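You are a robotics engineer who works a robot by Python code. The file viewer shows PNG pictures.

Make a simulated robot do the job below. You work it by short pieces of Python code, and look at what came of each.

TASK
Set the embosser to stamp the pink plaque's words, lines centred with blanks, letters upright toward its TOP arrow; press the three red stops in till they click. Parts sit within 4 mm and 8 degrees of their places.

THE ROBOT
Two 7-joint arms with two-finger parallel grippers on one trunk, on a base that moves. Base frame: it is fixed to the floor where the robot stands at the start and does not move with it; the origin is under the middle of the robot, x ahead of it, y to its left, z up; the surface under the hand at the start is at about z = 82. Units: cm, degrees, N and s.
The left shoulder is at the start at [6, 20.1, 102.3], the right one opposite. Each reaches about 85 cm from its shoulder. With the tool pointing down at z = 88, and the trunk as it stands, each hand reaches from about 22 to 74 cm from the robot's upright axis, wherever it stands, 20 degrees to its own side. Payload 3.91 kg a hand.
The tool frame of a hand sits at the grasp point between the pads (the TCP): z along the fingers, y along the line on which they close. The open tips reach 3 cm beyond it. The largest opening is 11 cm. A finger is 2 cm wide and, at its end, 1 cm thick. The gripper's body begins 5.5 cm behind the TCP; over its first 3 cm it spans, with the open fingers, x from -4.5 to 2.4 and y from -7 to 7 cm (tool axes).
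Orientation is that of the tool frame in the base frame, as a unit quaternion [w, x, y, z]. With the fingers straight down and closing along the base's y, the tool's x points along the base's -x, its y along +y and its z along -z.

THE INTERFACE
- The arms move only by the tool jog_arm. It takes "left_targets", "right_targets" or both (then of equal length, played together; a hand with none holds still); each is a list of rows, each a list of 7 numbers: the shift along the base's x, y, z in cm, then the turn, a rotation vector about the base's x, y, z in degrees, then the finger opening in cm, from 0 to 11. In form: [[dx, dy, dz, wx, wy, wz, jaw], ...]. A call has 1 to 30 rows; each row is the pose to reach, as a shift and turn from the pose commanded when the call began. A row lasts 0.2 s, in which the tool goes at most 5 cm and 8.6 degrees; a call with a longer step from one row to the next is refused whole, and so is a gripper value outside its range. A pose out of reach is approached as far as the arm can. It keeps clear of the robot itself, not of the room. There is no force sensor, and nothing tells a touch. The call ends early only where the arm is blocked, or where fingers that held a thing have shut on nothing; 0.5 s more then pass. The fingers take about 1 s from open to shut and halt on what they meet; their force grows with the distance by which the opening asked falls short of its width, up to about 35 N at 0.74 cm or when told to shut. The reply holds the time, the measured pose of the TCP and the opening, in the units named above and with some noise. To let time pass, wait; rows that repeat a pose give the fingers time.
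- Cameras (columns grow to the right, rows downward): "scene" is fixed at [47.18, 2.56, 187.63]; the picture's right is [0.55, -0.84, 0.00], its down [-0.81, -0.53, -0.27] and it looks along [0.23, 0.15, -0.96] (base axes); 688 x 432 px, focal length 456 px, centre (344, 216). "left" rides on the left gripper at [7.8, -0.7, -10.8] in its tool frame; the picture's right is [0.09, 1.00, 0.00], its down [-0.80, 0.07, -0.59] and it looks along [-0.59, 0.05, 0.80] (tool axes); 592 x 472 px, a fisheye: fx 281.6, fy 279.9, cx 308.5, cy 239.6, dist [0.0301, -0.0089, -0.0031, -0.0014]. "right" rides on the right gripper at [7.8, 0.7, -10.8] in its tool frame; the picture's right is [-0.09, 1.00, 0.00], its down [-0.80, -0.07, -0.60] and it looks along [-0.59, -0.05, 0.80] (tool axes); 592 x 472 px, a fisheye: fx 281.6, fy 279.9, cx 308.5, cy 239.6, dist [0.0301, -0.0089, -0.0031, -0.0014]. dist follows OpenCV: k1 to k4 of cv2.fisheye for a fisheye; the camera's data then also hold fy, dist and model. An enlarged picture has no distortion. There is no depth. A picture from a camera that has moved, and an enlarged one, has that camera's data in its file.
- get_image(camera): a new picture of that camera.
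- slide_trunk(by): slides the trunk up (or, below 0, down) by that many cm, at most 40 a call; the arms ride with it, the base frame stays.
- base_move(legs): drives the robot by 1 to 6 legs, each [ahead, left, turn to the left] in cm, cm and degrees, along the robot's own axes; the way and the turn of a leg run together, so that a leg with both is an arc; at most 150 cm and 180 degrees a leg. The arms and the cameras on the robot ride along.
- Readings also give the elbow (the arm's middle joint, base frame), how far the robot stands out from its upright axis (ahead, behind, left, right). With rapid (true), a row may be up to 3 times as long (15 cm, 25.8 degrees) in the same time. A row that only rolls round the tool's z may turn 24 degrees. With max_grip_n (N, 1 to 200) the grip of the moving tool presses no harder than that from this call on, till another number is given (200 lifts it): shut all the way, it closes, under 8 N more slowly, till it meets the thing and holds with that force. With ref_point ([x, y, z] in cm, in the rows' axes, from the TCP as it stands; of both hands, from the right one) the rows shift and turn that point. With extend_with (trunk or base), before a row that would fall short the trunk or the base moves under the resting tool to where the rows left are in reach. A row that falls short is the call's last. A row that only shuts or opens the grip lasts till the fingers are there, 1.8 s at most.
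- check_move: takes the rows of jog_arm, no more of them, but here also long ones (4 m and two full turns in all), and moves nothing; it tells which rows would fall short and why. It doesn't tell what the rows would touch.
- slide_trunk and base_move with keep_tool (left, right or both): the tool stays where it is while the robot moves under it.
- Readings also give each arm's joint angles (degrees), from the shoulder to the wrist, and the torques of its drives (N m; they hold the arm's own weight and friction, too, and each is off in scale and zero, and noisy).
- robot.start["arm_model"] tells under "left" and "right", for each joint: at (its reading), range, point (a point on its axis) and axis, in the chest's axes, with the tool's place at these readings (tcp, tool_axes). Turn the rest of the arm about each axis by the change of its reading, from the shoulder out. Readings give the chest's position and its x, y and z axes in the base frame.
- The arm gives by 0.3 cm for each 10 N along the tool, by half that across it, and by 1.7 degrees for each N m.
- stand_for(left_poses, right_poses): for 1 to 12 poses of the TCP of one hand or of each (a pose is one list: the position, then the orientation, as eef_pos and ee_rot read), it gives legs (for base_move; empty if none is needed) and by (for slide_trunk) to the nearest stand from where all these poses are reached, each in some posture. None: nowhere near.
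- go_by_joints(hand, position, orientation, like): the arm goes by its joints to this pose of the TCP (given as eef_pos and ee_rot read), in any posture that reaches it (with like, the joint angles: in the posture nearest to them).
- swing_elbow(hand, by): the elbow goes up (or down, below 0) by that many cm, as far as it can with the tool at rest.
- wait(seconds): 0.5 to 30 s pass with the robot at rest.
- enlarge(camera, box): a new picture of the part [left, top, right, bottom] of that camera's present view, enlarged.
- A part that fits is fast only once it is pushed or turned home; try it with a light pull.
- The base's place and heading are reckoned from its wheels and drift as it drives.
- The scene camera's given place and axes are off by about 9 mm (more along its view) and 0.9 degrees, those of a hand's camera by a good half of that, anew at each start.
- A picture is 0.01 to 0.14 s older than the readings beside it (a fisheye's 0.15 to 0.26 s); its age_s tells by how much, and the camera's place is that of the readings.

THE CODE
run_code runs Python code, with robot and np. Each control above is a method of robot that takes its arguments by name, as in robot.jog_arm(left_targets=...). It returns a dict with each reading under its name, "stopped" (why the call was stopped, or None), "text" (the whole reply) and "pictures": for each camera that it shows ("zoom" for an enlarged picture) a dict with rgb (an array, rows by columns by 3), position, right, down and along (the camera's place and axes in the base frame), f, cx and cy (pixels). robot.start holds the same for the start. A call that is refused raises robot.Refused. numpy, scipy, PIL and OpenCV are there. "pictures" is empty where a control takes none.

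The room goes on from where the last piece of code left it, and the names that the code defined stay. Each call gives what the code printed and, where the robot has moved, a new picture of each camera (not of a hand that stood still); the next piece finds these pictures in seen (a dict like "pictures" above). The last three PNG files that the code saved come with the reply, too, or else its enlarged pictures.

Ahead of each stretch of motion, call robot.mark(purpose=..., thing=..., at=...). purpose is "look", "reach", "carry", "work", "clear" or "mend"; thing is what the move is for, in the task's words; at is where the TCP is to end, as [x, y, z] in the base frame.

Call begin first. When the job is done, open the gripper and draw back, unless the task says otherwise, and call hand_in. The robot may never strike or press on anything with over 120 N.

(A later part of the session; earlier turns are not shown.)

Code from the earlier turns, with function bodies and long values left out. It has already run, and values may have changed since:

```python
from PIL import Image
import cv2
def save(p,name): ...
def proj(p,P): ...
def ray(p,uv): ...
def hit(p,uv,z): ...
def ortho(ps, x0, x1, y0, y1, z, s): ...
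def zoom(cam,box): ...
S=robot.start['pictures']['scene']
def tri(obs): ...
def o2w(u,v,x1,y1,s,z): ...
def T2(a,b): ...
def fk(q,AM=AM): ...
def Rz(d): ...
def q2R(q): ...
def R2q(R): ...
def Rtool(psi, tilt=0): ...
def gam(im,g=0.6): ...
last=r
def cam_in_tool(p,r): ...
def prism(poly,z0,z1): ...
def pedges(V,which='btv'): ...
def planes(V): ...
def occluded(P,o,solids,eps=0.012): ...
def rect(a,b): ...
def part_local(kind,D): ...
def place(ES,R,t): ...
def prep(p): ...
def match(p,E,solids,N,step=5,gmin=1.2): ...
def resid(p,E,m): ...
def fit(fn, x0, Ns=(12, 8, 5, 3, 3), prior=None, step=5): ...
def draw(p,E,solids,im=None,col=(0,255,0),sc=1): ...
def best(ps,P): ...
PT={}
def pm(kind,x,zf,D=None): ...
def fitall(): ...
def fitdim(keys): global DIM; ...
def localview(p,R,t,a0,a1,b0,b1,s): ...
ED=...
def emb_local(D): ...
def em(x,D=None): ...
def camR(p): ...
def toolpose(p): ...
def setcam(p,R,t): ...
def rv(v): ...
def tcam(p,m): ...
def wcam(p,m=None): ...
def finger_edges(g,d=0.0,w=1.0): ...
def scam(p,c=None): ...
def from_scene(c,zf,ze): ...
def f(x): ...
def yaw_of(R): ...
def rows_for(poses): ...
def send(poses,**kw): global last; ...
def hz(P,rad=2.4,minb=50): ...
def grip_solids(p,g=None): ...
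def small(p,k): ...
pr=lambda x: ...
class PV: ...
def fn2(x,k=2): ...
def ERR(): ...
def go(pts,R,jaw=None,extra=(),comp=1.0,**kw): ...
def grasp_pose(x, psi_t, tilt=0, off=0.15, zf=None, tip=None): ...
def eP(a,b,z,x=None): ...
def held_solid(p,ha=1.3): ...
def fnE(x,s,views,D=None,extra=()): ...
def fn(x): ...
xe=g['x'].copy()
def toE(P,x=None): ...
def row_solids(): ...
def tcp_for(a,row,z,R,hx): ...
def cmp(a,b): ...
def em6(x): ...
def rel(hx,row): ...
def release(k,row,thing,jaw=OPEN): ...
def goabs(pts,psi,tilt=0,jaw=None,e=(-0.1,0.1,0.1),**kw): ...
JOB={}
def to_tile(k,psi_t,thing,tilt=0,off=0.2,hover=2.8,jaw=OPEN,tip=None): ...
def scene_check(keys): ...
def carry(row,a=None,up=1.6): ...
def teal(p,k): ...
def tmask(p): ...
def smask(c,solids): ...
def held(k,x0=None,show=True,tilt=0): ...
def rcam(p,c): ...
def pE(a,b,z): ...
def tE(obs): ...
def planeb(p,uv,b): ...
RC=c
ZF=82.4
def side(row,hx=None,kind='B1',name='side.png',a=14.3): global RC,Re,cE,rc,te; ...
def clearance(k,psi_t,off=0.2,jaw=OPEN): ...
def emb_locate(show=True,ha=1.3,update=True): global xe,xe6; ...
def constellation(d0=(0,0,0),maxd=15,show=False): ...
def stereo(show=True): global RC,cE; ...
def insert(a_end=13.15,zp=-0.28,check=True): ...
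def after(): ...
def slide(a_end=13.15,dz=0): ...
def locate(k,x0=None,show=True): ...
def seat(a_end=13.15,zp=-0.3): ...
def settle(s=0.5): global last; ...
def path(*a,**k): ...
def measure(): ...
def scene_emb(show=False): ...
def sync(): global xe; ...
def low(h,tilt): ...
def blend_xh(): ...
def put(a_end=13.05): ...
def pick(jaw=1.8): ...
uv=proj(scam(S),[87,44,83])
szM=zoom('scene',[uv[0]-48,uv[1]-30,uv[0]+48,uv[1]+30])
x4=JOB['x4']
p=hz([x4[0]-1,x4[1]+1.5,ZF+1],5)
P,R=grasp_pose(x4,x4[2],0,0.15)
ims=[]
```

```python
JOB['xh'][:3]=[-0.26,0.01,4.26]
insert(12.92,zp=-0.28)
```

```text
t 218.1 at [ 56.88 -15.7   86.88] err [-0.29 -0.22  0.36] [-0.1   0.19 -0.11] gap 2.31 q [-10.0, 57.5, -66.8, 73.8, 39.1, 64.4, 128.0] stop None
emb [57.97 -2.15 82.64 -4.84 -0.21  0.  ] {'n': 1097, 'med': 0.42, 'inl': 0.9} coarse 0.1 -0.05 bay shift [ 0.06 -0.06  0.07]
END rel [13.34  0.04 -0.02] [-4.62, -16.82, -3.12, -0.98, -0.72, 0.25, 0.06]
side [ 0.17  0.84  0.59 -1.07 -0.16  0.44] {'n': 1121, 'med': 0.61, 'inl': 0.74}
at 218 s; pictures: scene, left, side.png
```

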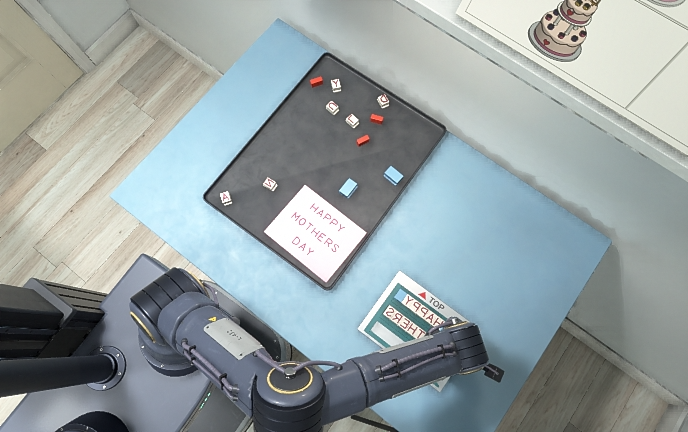

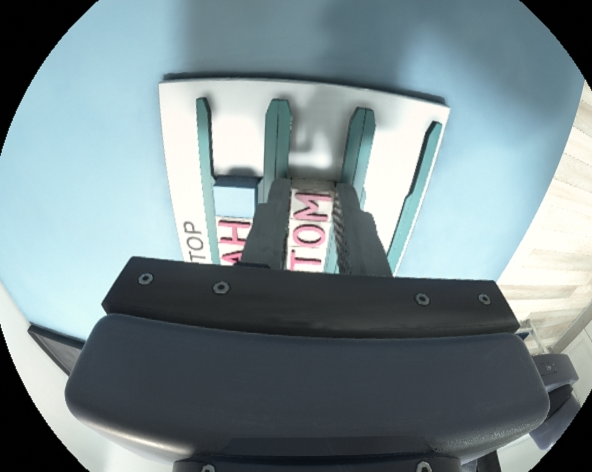

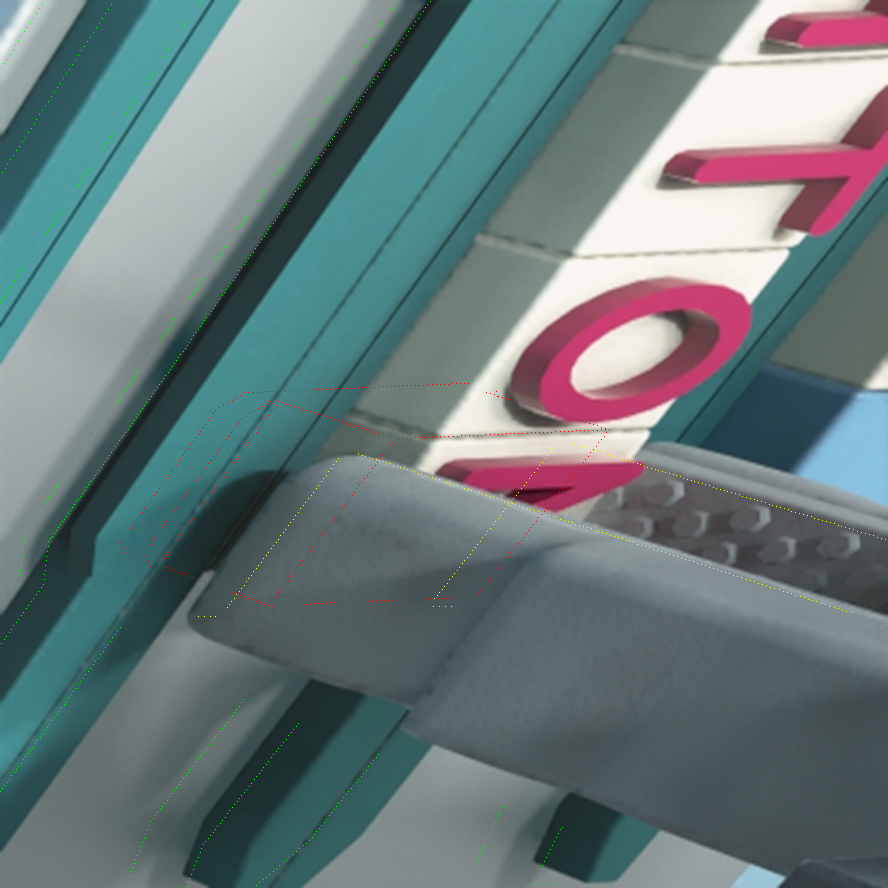

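```python
def after():
    k=JOB['k'];row=JOB['row'];xh=JOB['xh'];w=1 if PT[k]['kind']=='B2' else 0
    emb_locate(ha=1.5+w,show=False);JOB['end']=rel(xh[:3],row);print('END rel',JOB['end'].round(2),last['left_joint torques'])
    R0r=robot.get_image(camera='right')['pictures']['right'];u=proj(rcam(R0r,RC),eP(JOB['end'][0]-0.5,row*ED['p'],1))
    b=zoom('right',[u[0]-16,u[1]-16,min(592,u[0]+16),u[1]+16]);a=hz(eP(JOB['end'][0],row*ED['p'],1),4)
    Image.fromarray(np.hstack([a['rgb'],b['rgb']])).save('side.png')
slide(13.06,dz=0.15)
scene_check(['B2','B1'])
release('M',0,'letter M')
to_tile('B2',85,'long blank',off=0.0,hover=2.5)
scene_emb(True);sync()
```

```text
t 218.9 at [ 57.06 -15.39  86.93] err [-0.13 -0.19  0.26] [ 0.04  0.1  -0.01] gap 2.31 q [-10.3, 57.1, -67.0, 74.7, 38.9, 64.0, 127.7] stop None
emb [58.09 -2.11 82.68 -4.67 -0.18  0.2 ] {'n': 1138, 'med': 0.41, 'inl': 0.9} coarse -0.05 0.15 bay shift [-0.05  0.17  0.04]
END rel [13.06  0.04 -0.03] [-5.3, -19.64, -3.71, -1.27, -0.56, 0.23, -0.07]
scene B2 [-0.    0.01 -0.05] {'n': 164, 'med': 0.21, 'inl': 0.9}
scene B1 [ 0.    0.01 -0.02] {'n': 133, 'med': 0.19, 'inl': 0.98}
t 219.6 at [ 57.04 -15.13  86.79] err [-0.15  0.07  0.12] [ 0.15  0.13 -0.07] gap 3.51 q [-10.3, 57.1, -66.9, 75.0, 39.0, 63.9, 127.5] stop None
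t 223.2 at [77.77 19.52 89.1 ] err [-0.12  0.16  0.2 ] [ 0.02 -0.08  0.09] gap 3.51 q [35.0, 22.4, -51.7, 95.0, 18.5, 51.5, -3.2] stop None
B2 was [77.8  19.46 84.77] is [77.77 19.51 85.08 82.49] {'n': 267, 'med': 0.32, 'inl': 0.97}
scene emb [57.85 -2.6  -4.86] {'n': 1797, 'med': 0.17, 'inl': 0.98} moved since start [-0.31  0.88  0.48]
at 223 s; pictures: scene, left, side.png, loc.png, state.png
```

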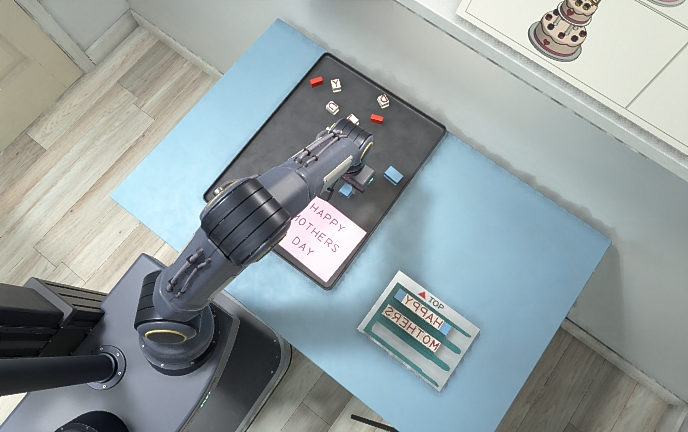

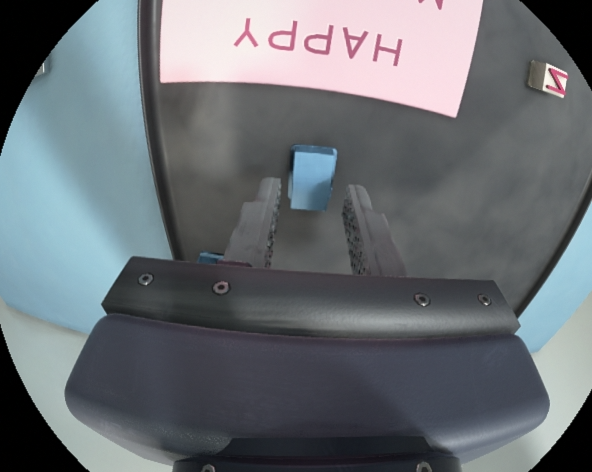

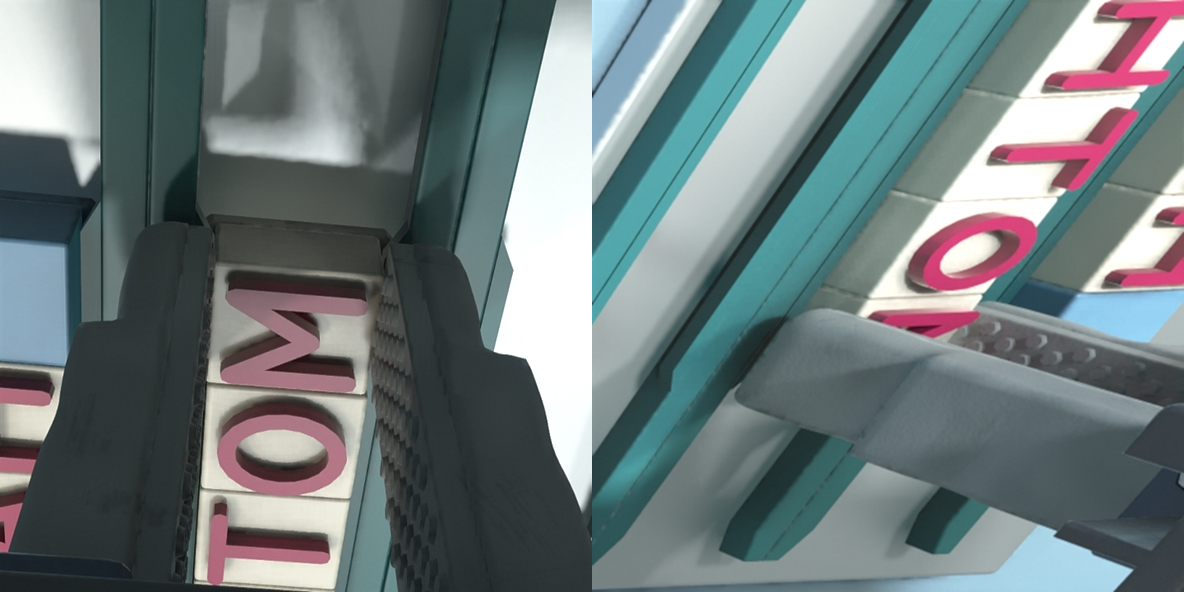

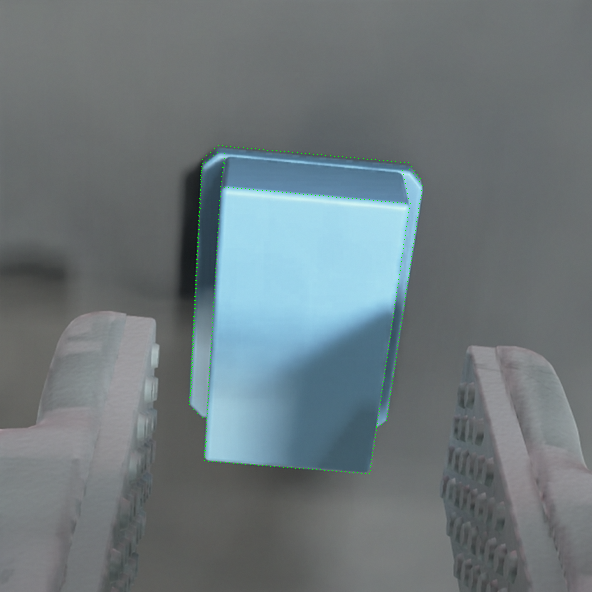

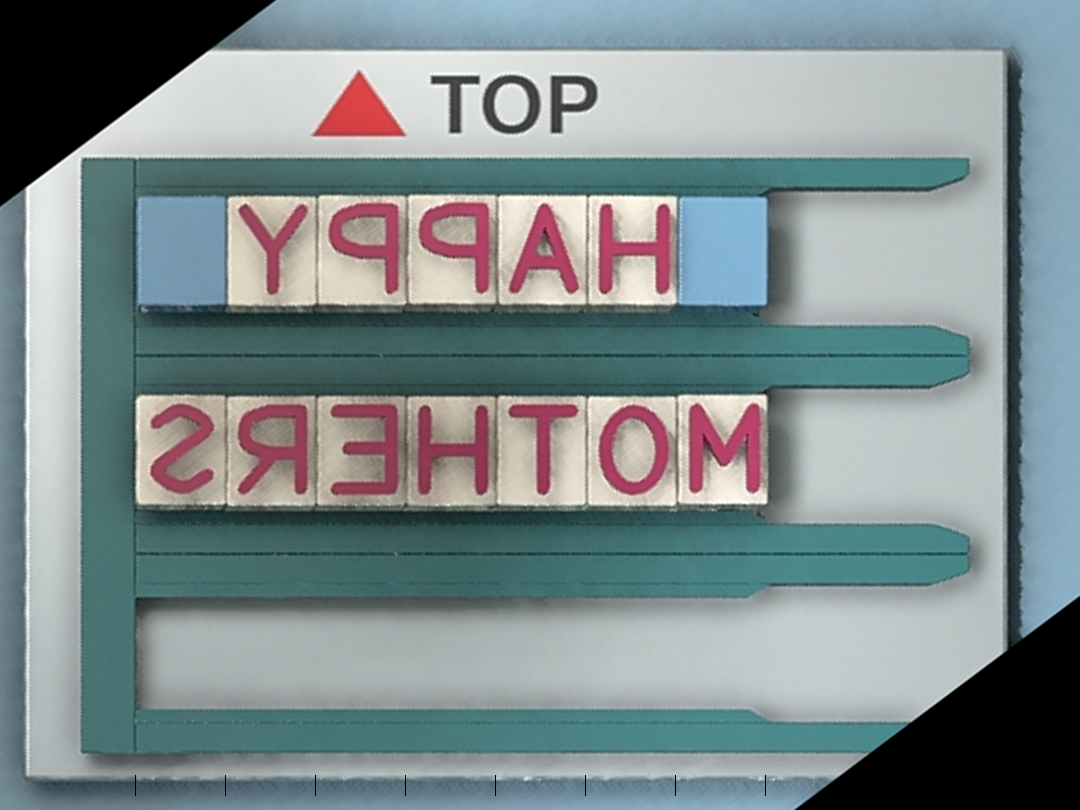

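```python
pick();carry(-1);put()
```

```text
t 224.7 at [77.81 19.35 86.46] err [-0.09 -0.    0.21] [ 0.09 -0.26 -0.19] gap 3.51 q [37.7, 25.6, -49.3, 95.9, 21.5, 48.0, -5.2] stop None
held B2 [-0.15  0.06  4.12  0.83 -1.1   0.13] {'n': 254, 'med': 0.22, 'inl': 0.94}
left to go [ 0.16  0.05 -0.05]
t 226.2 at [77.85 19.29 86.41] err [-0.05 -0.05  0.15] [ 0.21 -0.12  0.3 ] gap 2.3 q [37.7, 25.8, -49.4, 95.6, 21.6, 48.3, -4.7] stop None
held B2 [-0.13 -0.02  4.05  1.   -1.14 -0.09] {'n': 184, 'med': 0.24, 'inl': 0.92}
t 229.8 at [ 51.78 -21.84  88.27] err [-0.15  0.01  0.04] [-0.1   0.2   0.14] gap 2.3 q [2.9, 50.2, -26.4, 61.1, 1.4, 64.8, -22.0] stop None
held B2 [-0.15  0.02  4.13 -0.57 -0.92 -0.24] {'n': 157, 'med': 0.16, 'inl': 0.96}
emb [58.14 -2.11 82.62 -4.92  0.01 -0.07] {'n': 2466, 'med': 0.29, 'inl': 0.91} coarse 0.1 0.15 bay shift [ 0.12  0.15 -0.06]
rel [20.36 -0.18  1.52]
stale 0
t 232.7 at [ 52.56 -13.65  86.73] err [-0.28 -0.07  0.22] [-0.08  0.1  -0.11] gap 2.3 q [1.5, 39.5, -27.8, 83.8, -1.4, 52.1, -24.4] stop None
emb [58.05 -2.04 82.63 -4.95  0.52  0.09] {'n': 903, 'med': 0.3, 'inl': 0.83} coarse -0.0 -0.1 bay shift [-0.06 -0.11  0.01]
END rel [12.2  -0.01  0.01] [-6.22, -19.04, -0.29, -2.44, 0.01, 0.12, 0.04]
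at 233 s; pictures: scene, left, held.png, emb.png, side.png
```

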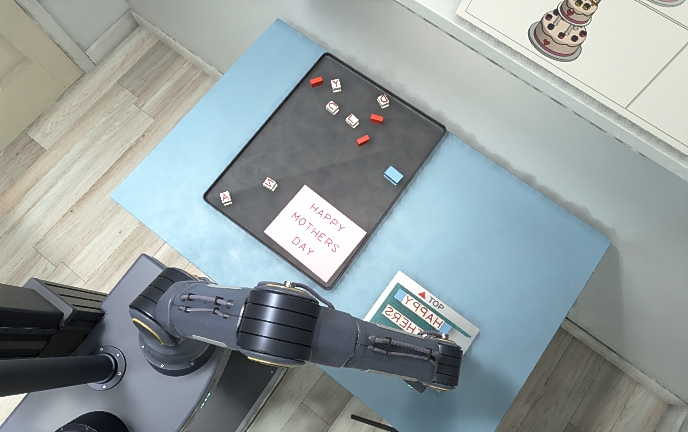

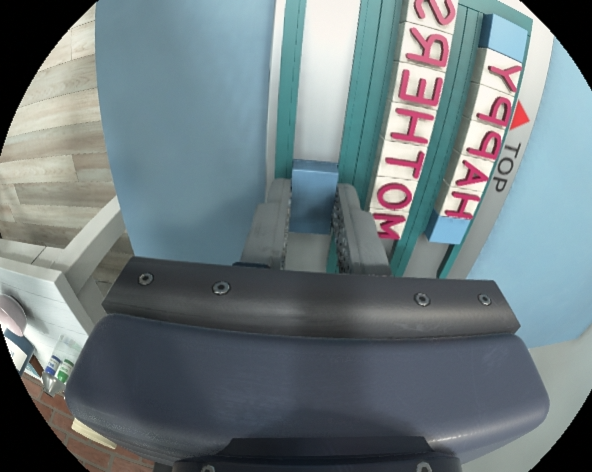

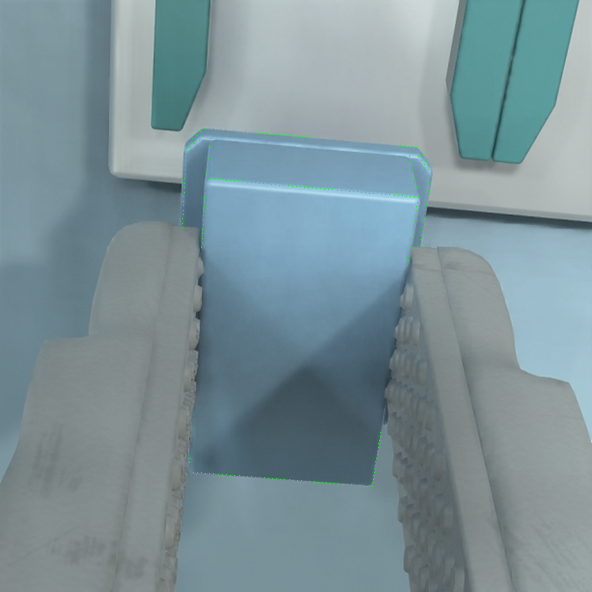

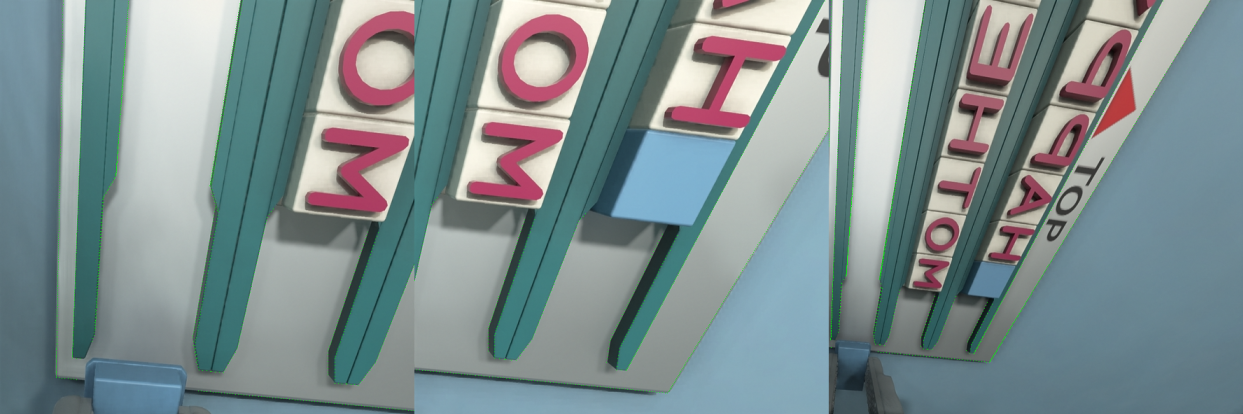

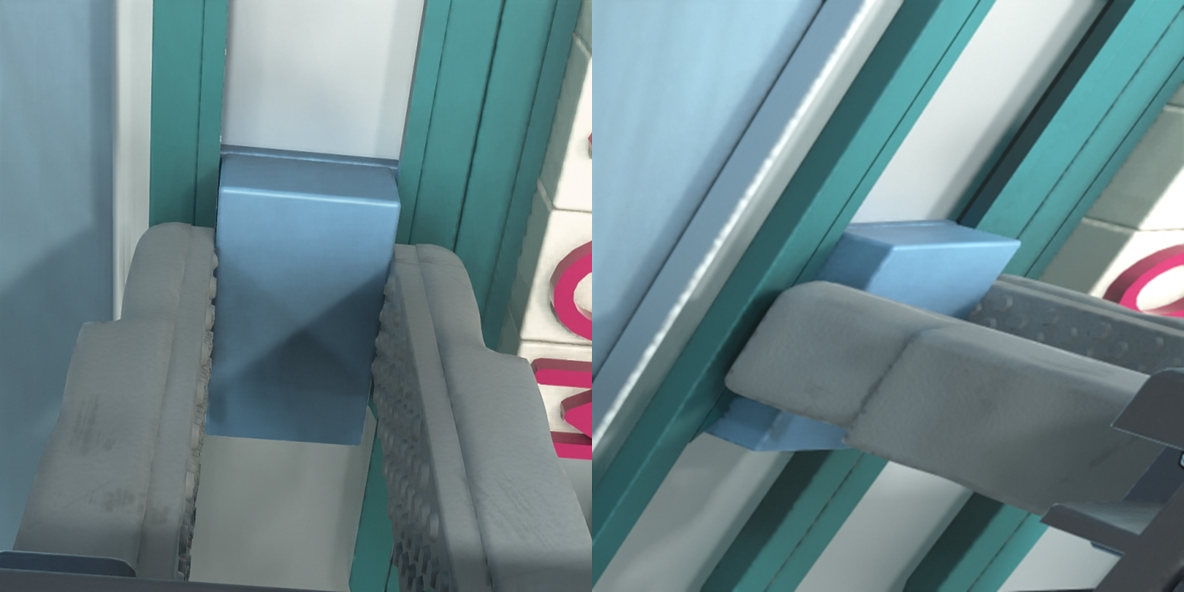

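```python
scene_check(['Y1'])
release('B2',-1,'long blank')
to_tile('Y1',45,'letter Y',tilt=-6,off=0.33,hover=2.4,tip=1.02)
scene_emb();sync()
pick();carry(-1);print(low(JOB['xh'],JOB['tilt']))
```

```text
scene Y1 [ 0.    0.01 -0.1 ] {'n': 81, 'med': 0.31, 'inl': 0.98}
t 233.5 at [ 52.64 -13.51  86.64] err [-0.2   0.08  0.13] [ 0.05  0.09 -0.09] gap 3.49 q [1.6, 39.6, -27.8, 83.9, -1.3, 52.0, -24.4] stop None
t 237.9 at [99.92 36.9  88.97] err [-0.11  0.1   0.17] [-0.06  0.22  0.07] gap 3.49 q [91.3, 51.8, -33.5, 28.9, 37.5, 80.9, -60.0] stop None
Y1 was [99.92 36.91 44.88] is [99.95 36.81 44.58 82.38] {'n': 241, 'med': 0.31, 'inl': 0.84}
scene emb [57.84 -2.59 -4.98] {'n': 1713, 'med': 0.16, 'inl': 0.98} moved since start [-0.32  0.89  0.37]
t 239.6 at [99.89 36.93 86.36] err [-0.18  0.23  0.16] [ 0.19 -0.09 -0.08] gap 3.49 q [90.6, 53.3, -33.1, 30.8, 37.3, 77.2, -61.1] stop None
held Y1 [ 0.47 -0.07  4.05 -0.8  -1.64 -0.64] {'n': 238, 'med': 0.19, 'inl': 0.92}
left to go [-0.07 -0.02 -0.  ]
t 240.9 at [99.86 36.83 86.27] err [-0.21  0.13  0.07] [-0.07 -0.21 -0.1 ] gap 2.28 q [90.7, 53.0, -32.9, 31.3, 37.6, 76.9, -61.5] stop None
held Y1 [ 0.45 -0.02  4.02  0.99 -1.67  0.62] {'n': 223, 'med': 0.14, 'inl': 0.92}
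t 245.6 at [ 51.63 -21.    88.25] err [-0.32 -0.02  0.03] [-0.25  0.01  0.16] gap 2.28 q [1.3, 45.5, -27.3, 70.2, 3.1, 54.7, -24.0] stop None
held Y1 [ 0.43 -0.03  4.09  0.73 -1.69  0.47] {'n': 210, 'med': 0.14, 'inl': 0.95}
emb [58.03 -1.86 82.51 -4.93  0.    0.  ] {'n': 1796, 'med': 0.26, 'inl': 0.86} coarse -0.15 0.05 bay shift [-0.11  0.05 -0.17]
rel [19.63 -0.3   1.64]
1.0200978929206694
at 246 s; pictures: scene, left, loc.png, held.png, emb.png
```

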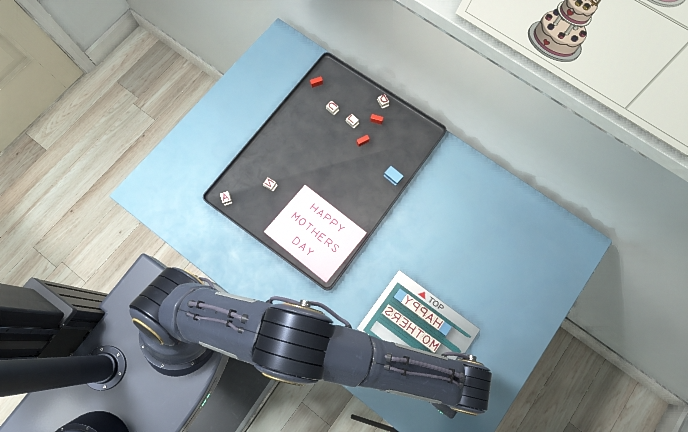

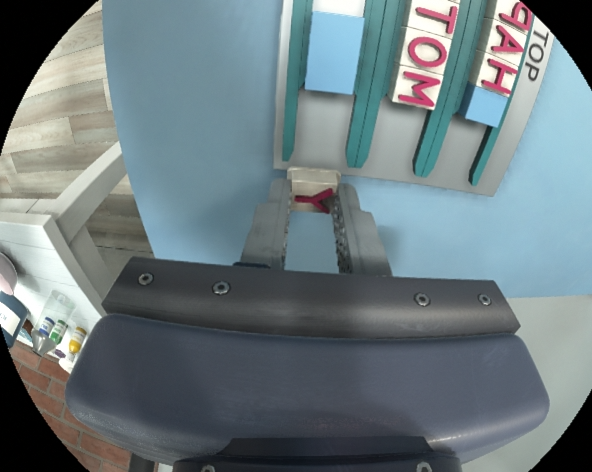

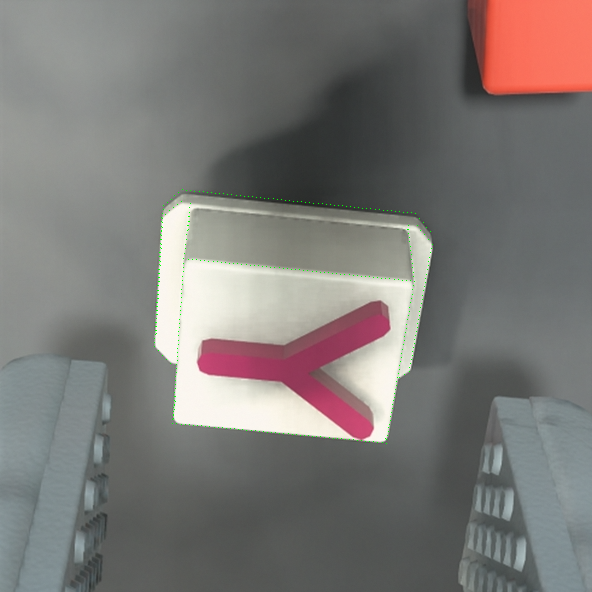

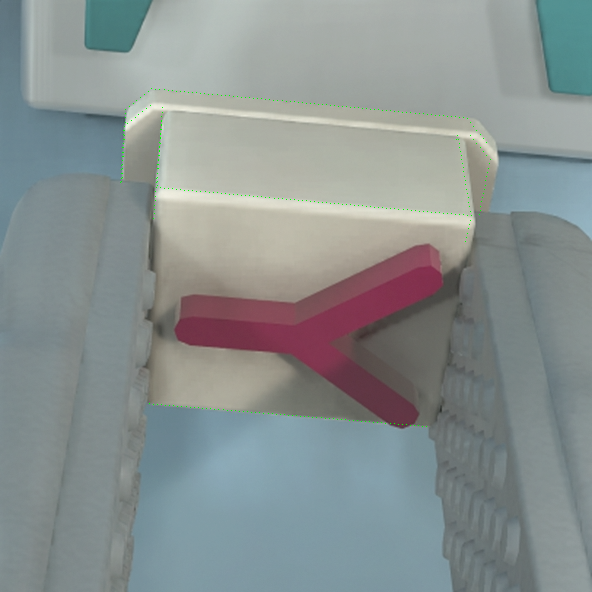

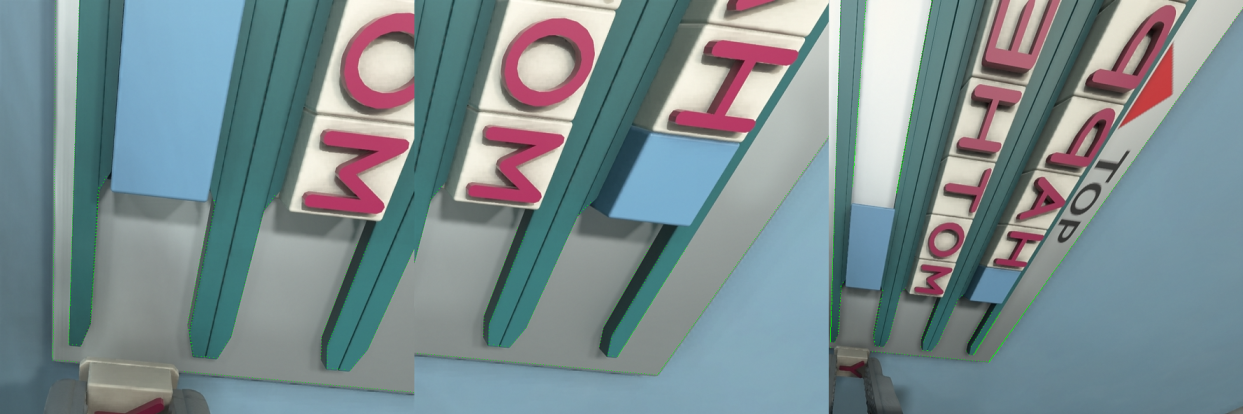

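```python
put();assert JOB['end'][0]<13.7
scene_check(['A1'])
release('Y1',-1,'letter Y')
to_tile('A1',52,'letter A',off=0.25,hover=2.5)
scene_emb(True);sync()
```

```text
stale 0.07
t 248.1 at [ 52.7  -14.34  86.7 ] err [-0.08  0.09  0.3 ] [-0.38 -0.1   0.29] gap 2.28 q [0.5, 38.1, -29.7, 87.1, 3.1, 44.6, -27.8] stop None
emb [58.23 -1.87 82.64 -4.9   0.78 -0.16] {'n': 1055, 'med': 0.42, 'inl': 0.9} coarse 0.25 0.3 bay shift [-0.01  0.21  0.13]
END rel [12.94  0.03  0.01] [-4.7, -18.64, -0.38, -2.15, -0.23, 0.02, -0.04]
scene A1 [0.   0.01 0.08] {'n': 87, 'med': 0.28, 'inl': 0.99}
t 248.9 at [ 52.73 -14.32  86.68] err [-0.05  0.11  0.28] [-0.29 -0.08  0.3 ] gap 3.52 q [0.6, 38.2, -29.7, 87.1, 3.0, 44.7, -27.8] stop None
t 253.7 at [60.33 42.7  88.91] err [-0.13 -0.04  0.01] [ 0.04 -0.03 -0.06] gap 3.52 q [18.9, -48.2, -70.9, 130.1, -55.7, 57.7, -9.2] stop None
A1 was [60.16 43.   51.71] is [60.55 42.9  51.68 82.33] {'n': 264, 'med': 0.29, 'inl': 0.84}
scene emb [57.85 -2.58 -4.95] {'n': 1628, 'med': 0.16, 'inl': 0.98} moved since start [-0.32  0.9   0.4 ]
at 254 s; pictures: scene, left, side.png, loc.png, state.png
```

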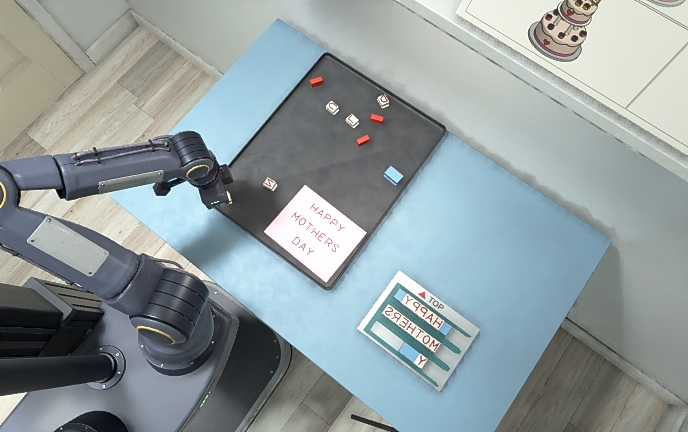

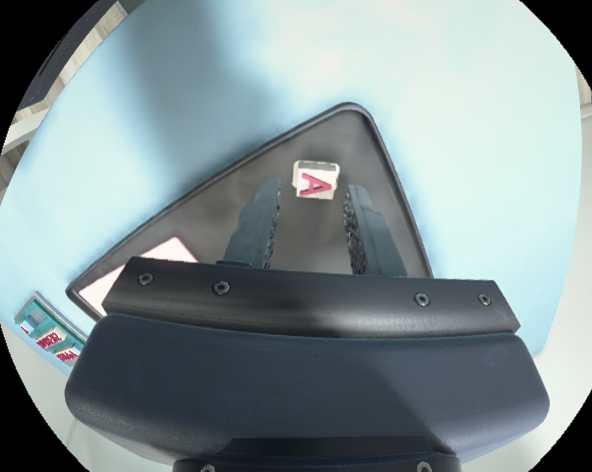

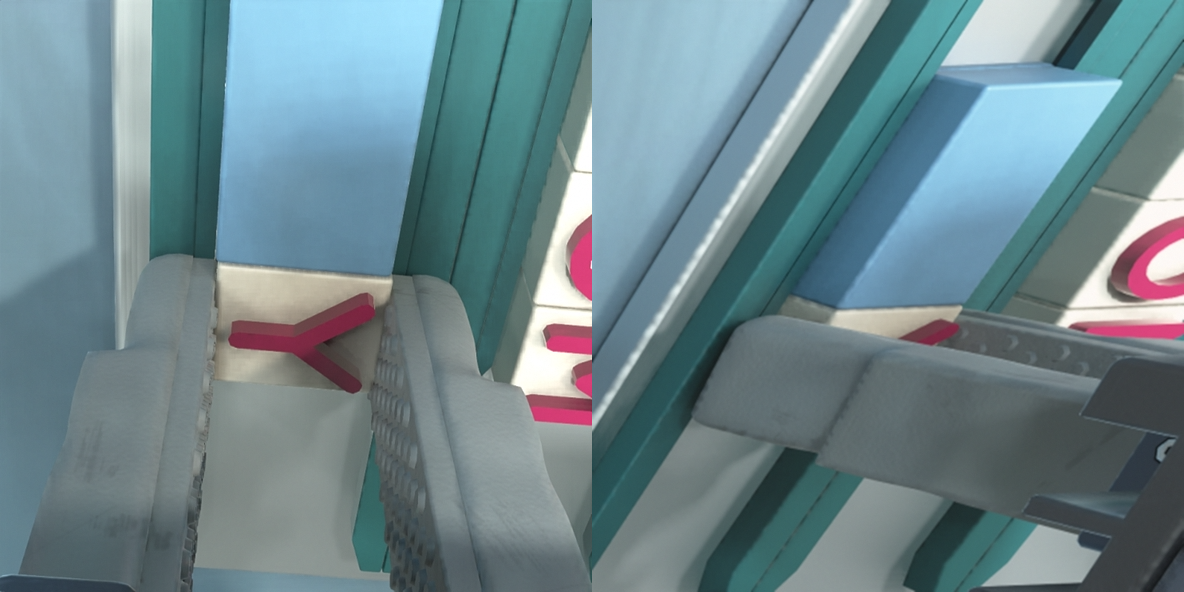

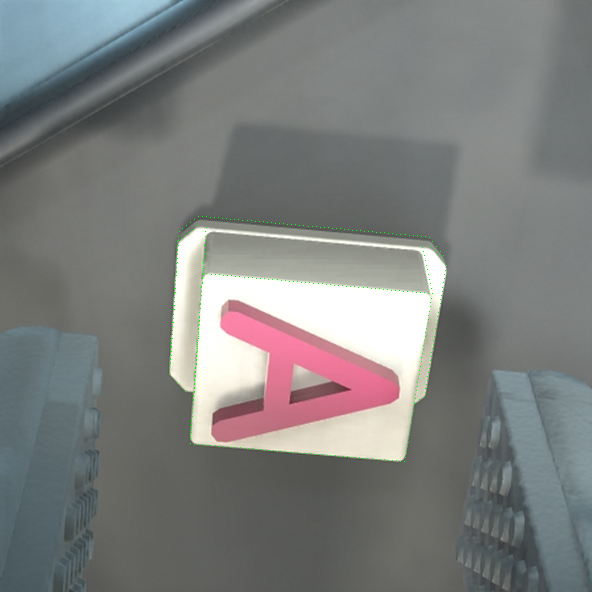

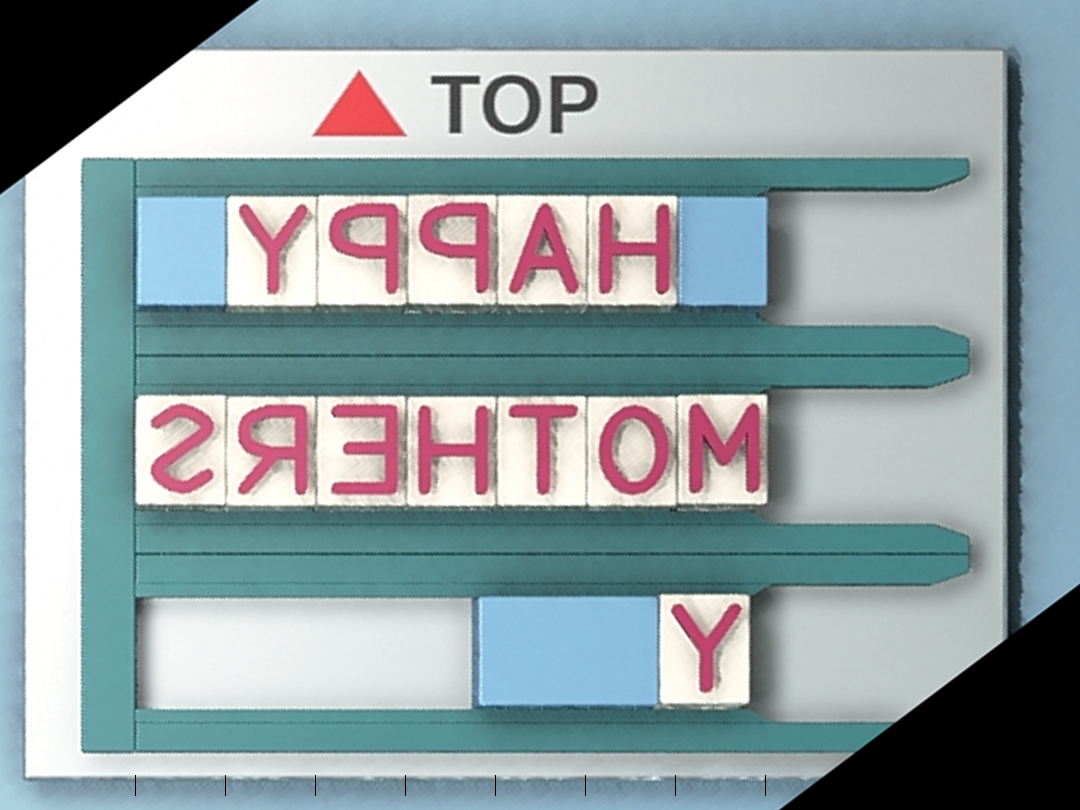

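```python
pick();carry(-1);put()
```

```text
t 255.0 at [60.82 42.77 86.35] err [-0.05 -0.02  0.05] [-0.01 -0.05  0.  ] gap 3.52 q [13.7, -47.4, -78.7, 130.3, -59.8, 52.9, -6.8] stop None
held A1 [ 0.21 -0.08  4.15  0.63 -1.68  0.29] {'n': 228, 'med': 0.1, 'inl': 0.99}
left to go [-0.02 -0.09 -0.08]
t 256.3 at [60.77 42.87 86.2 ] err [-0.1   0.08 -0.09] [ 0.08 -0.03  0.1 ] gap 2.29 q [13.5, -47.3, -78.8, 130.3, -59.9, 52.9, -6.7] stop None
held A1 [ 0.28 -0.02  4.01  0.87 -1.81  0.2 ] {'n': 206, 'med': 0.08, 'inl': 0.98}
t 261.2 at [ 51.95 -21.06  88.41] err [-0.    0.17  0.22] [-0.18  0.01  0.3 ] gap 2.29 q [0.4, 49.8, -31.2, 62.9, 5.1, 64.4, -24.4] stop None
held A1 [ 0.28 -0.02  4.04  0.96 -1.74  0.21] {'n': 207, 'med': 0.16, 'inl': 0.98}
emb [58.05 -1.86 82.69 -4.83  0.14 -0.16] {'n': 1801, 'med': 0.23, 'inl': 0.94} coarse -0.1 0.1 bay shift [-0.1   0.09  0.01]
rel [19.38 -0.03  1.68]
stale 0.09
t 263.8 at [ 52.29 -14.88  86.76] err [-0.2   0.02  0.4 ] [-0.18 -0.15  0.37] gap 2.29 q [-1.3, 42.2, -32.2, 81.0, 3.0, 53.3, -26.1] stop None
emb [58.06 -1.91 82.72 -5.5   0.45  0.1 ] {'n': 1306, 'med': 0.42, 'inl': 0.85} coarse 0.15 -0.1 bay shift [ 0.04 -0.18  0.03]
END rel [13.22 -0.03 -0.01] [-6.43, -19.16, 0.71, -2.48, 0.36, 0.48, -0.06]
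at 264 s; pictures: scene, left, held.png, emb.png, side.png
```

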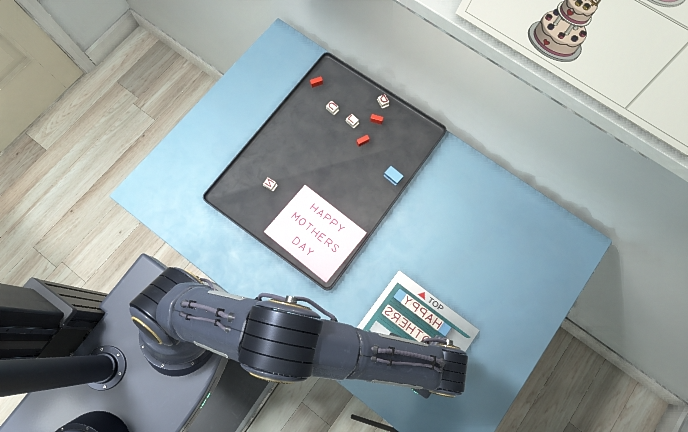

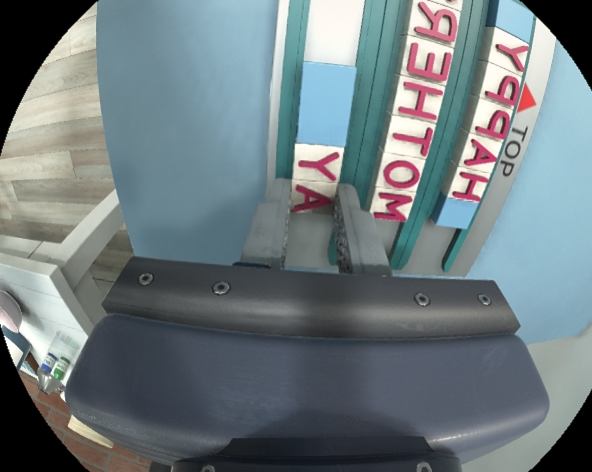

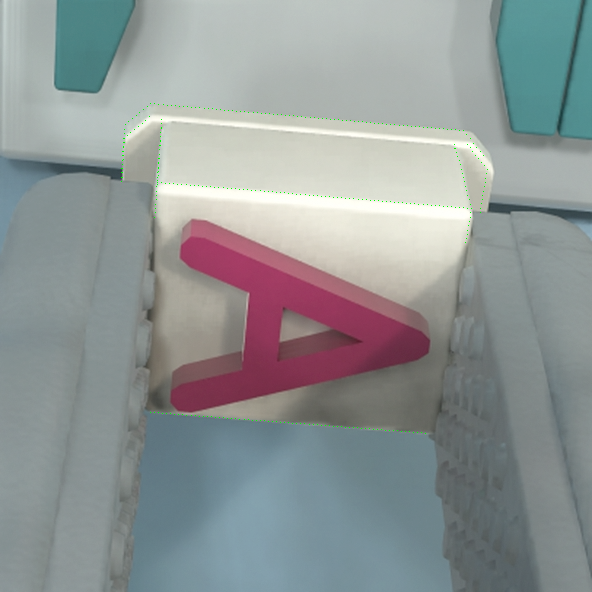

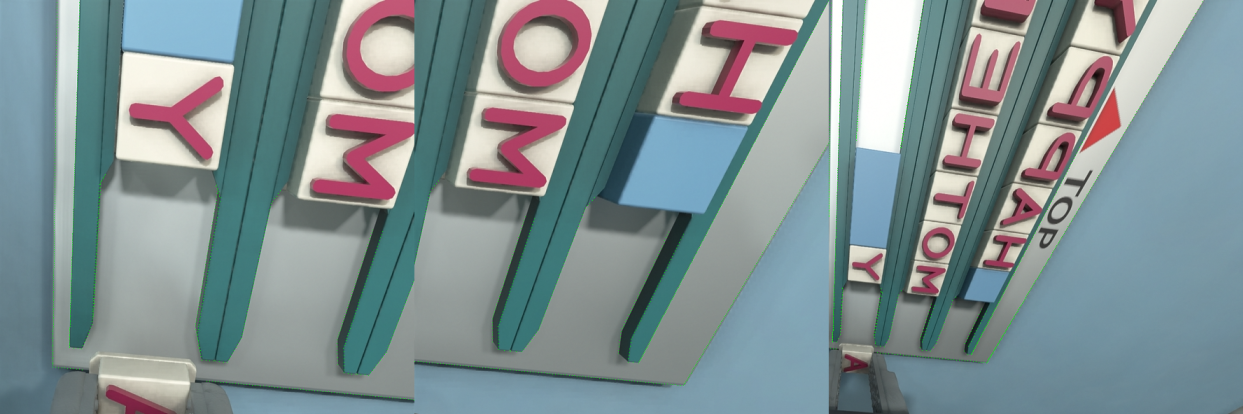

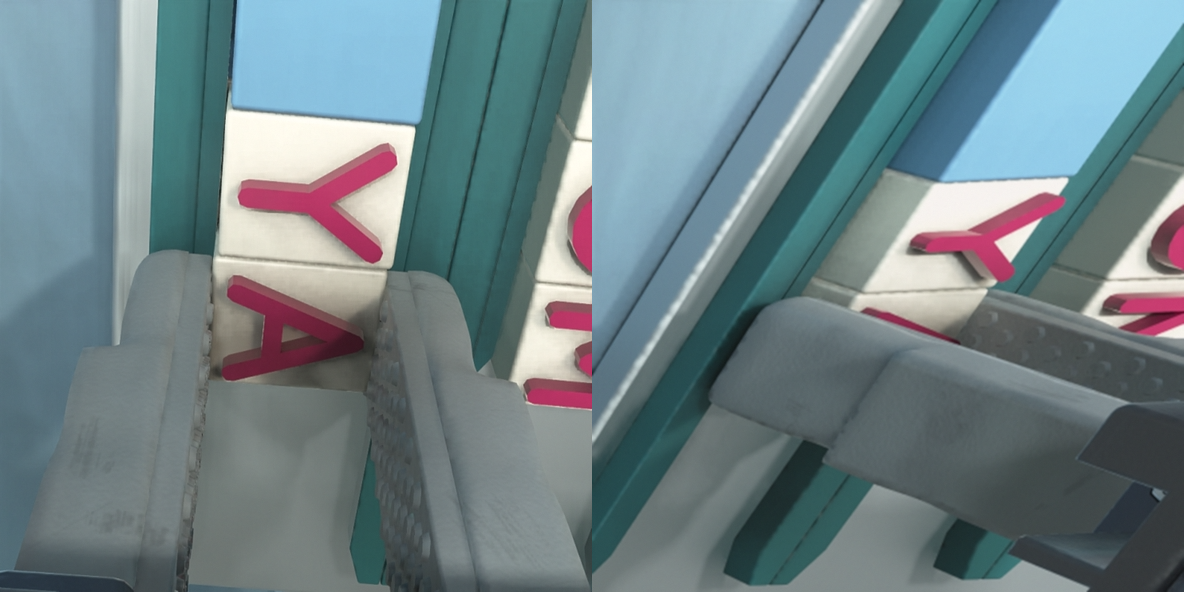

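```python
scene_check(['D'])
release('A1',-1,'letter A')
to_tile('D',58,'letter D',tilt=-12,off=0.38,hover=2.3,tip=1.0)
scene_emb();sync()
pick();carry(-1);print(low(JOB['xh'],JOB['tilt']))
```

```text
scene D [-0.    0.01 -0.  ] {'n': 85, 'med': 0.44, 'inl': 0.99}
t 264.6 at [ 52.21 -14.96  86.6 ] err [-0.28 -0.06  0.24] [-0.13  0.01 -0.15] gap 3.49 q [-1.3, 42.2, -32.1, 81.2, 2.9, 53.2, -26.6] stop None
t 268.9 at [102.16  24.62  88.91] err [-0.22  0.34  0.17] [-0.01  0.11 -0.15] gap 3.49 q [79.1, 52.1, -35.2, 28.8, 37.1, 73.6, -36.7] stop None
D was [102.48  24.25  57.91] is [102.3   24.28  57.48  82.4 ] {'n': 184, 'med': 0.22, 'inl': 0.94}
scene emb [57.8  -2.5  -5.53] {'n': 1669, 'med': 0.15, 'inl': 0.98} moved since start [-0.36  0.97 -0.18]
t 270.3 at [102.14  24.36  86.46] err [-0.17  0.28  0.22] [0.01 0.29 0.25] gap 3.49 q [78.6, 53.6, -34.8, 30.3, 37.1, 70.8, -37.1] stop None
held D [ 0.71  0.11  4.    0.34 -3.08  0.42] {'n': 301, 'med': 0.1, 'inl': 0.93}
left to go [-0.03  0.15  0.05]
t 271.7 at [102.14  24.33  86.47] err [-0.17  0.26  0.23] [0.13 0.36 0.25] gap 2.3 q [78.7, 53.7, -34.8, 29.9, 37.0, 71.0, -36.9] stop None
held D [ 0.67 -0.02  3.89  0.73 -3.1  -0.05] {'n': 238, 'med': 0.13, 'inl': 0.92}
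t 276.2 at [ 51.58 -20.59  88.41] err [-0.17  0.06  0.29] [-0.32 -0.14  0.03] gap 2.3 q [-0.4, 42.5, -29.4, 77.6, 7.8, 45.3, -28.8] stop None
held D [ 0.68 -0.02  3.96  0.57  0.61 -0.02] {'n': 236, 'med': 0.19, 'inl': 0.97}
emb [58.18 -1.98 82.67 -5.41  0.18 -0.07] {'n': 1860, 'med': 0.24, 'inl': 0.94} coarse 0.05 0.3 bay shift [ 0.07  0.29 -0.01]
rel [19.33 -0.36  1.74]
0.8678858178389174
at 276 s; pictures: scene, left, loc.png, held.png, emb.png
```

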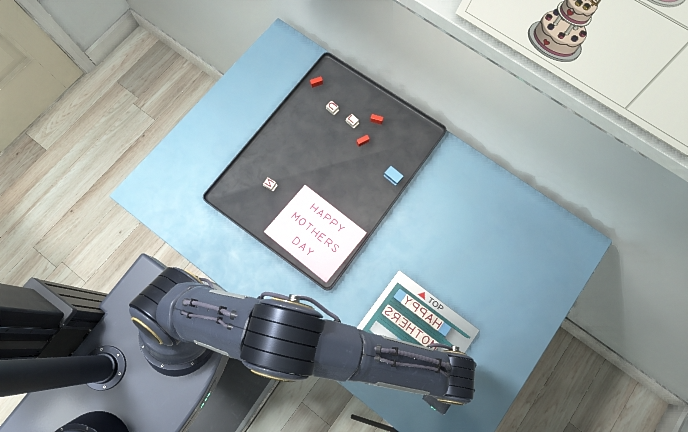

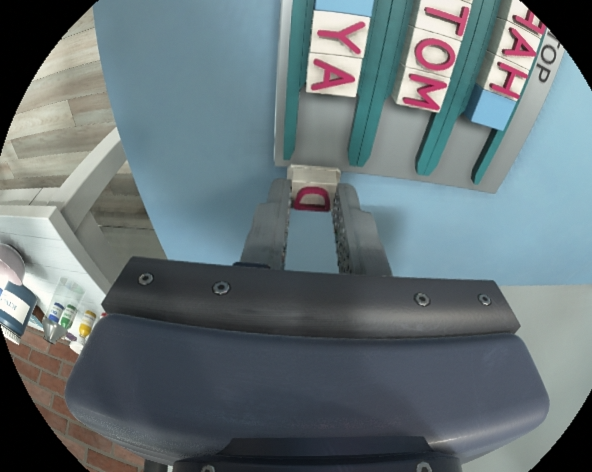

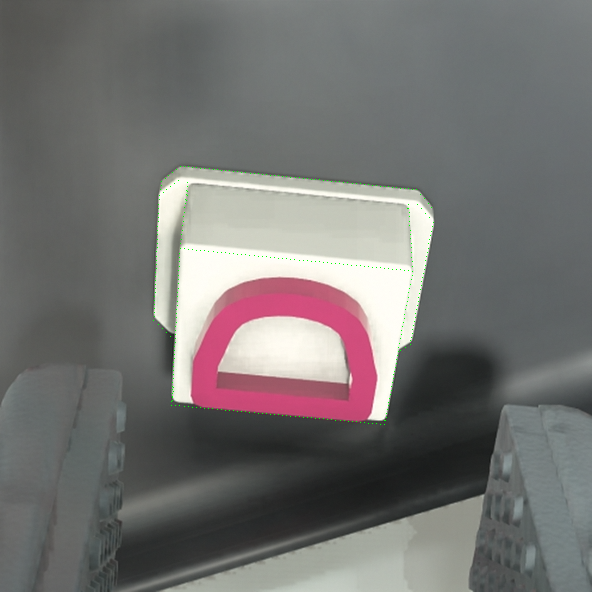

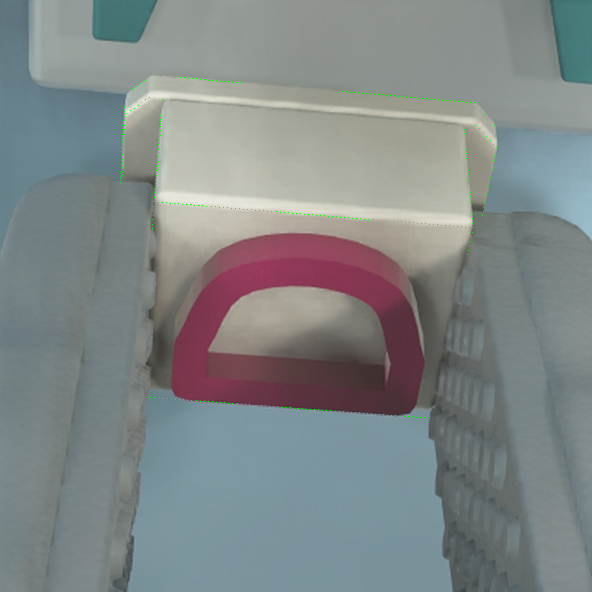

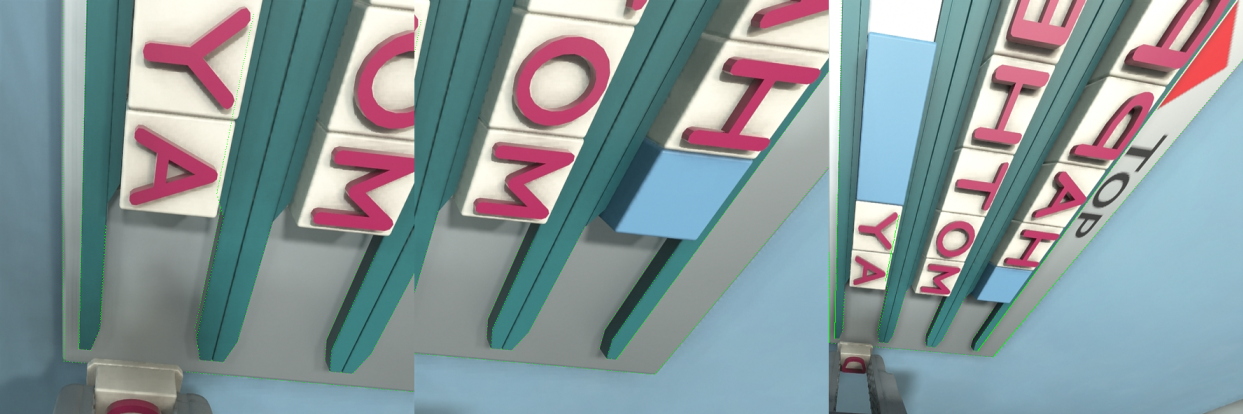

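```python
JOB['xh'][1]=0.01
stale=max(0,82.55-(xe[2]-ERR()[0][2]));print(stale)
insert(15.7,zp=-0.24+min(stale,0.12))
```

```text
0.16433858614919927
t 278.3 at [ 52.19 -17.18  86.82] err [-0.24 -0.11  0.56] [-0.82 -0.34 -0.14] gap 2.3 q [0.7, 39.0, -29.0, 86.3, 7.3, 38.8, -31.2] stop None
emb [58.19 -1.77 82.65 -5.48  0.3  -0.12] {'n': 1428, 'med': 0.43, 'inl': 0.88} coarse -0.2 0.0 bay shift [-0.21 -0.03 -0.03]
END rel [16.13 -0.01  0.19] [-3.47, -14.04, -0.73, -0.26, -0.25, 0.59, -0.01]
at 278 s; pictures: scene, left, side.png
```

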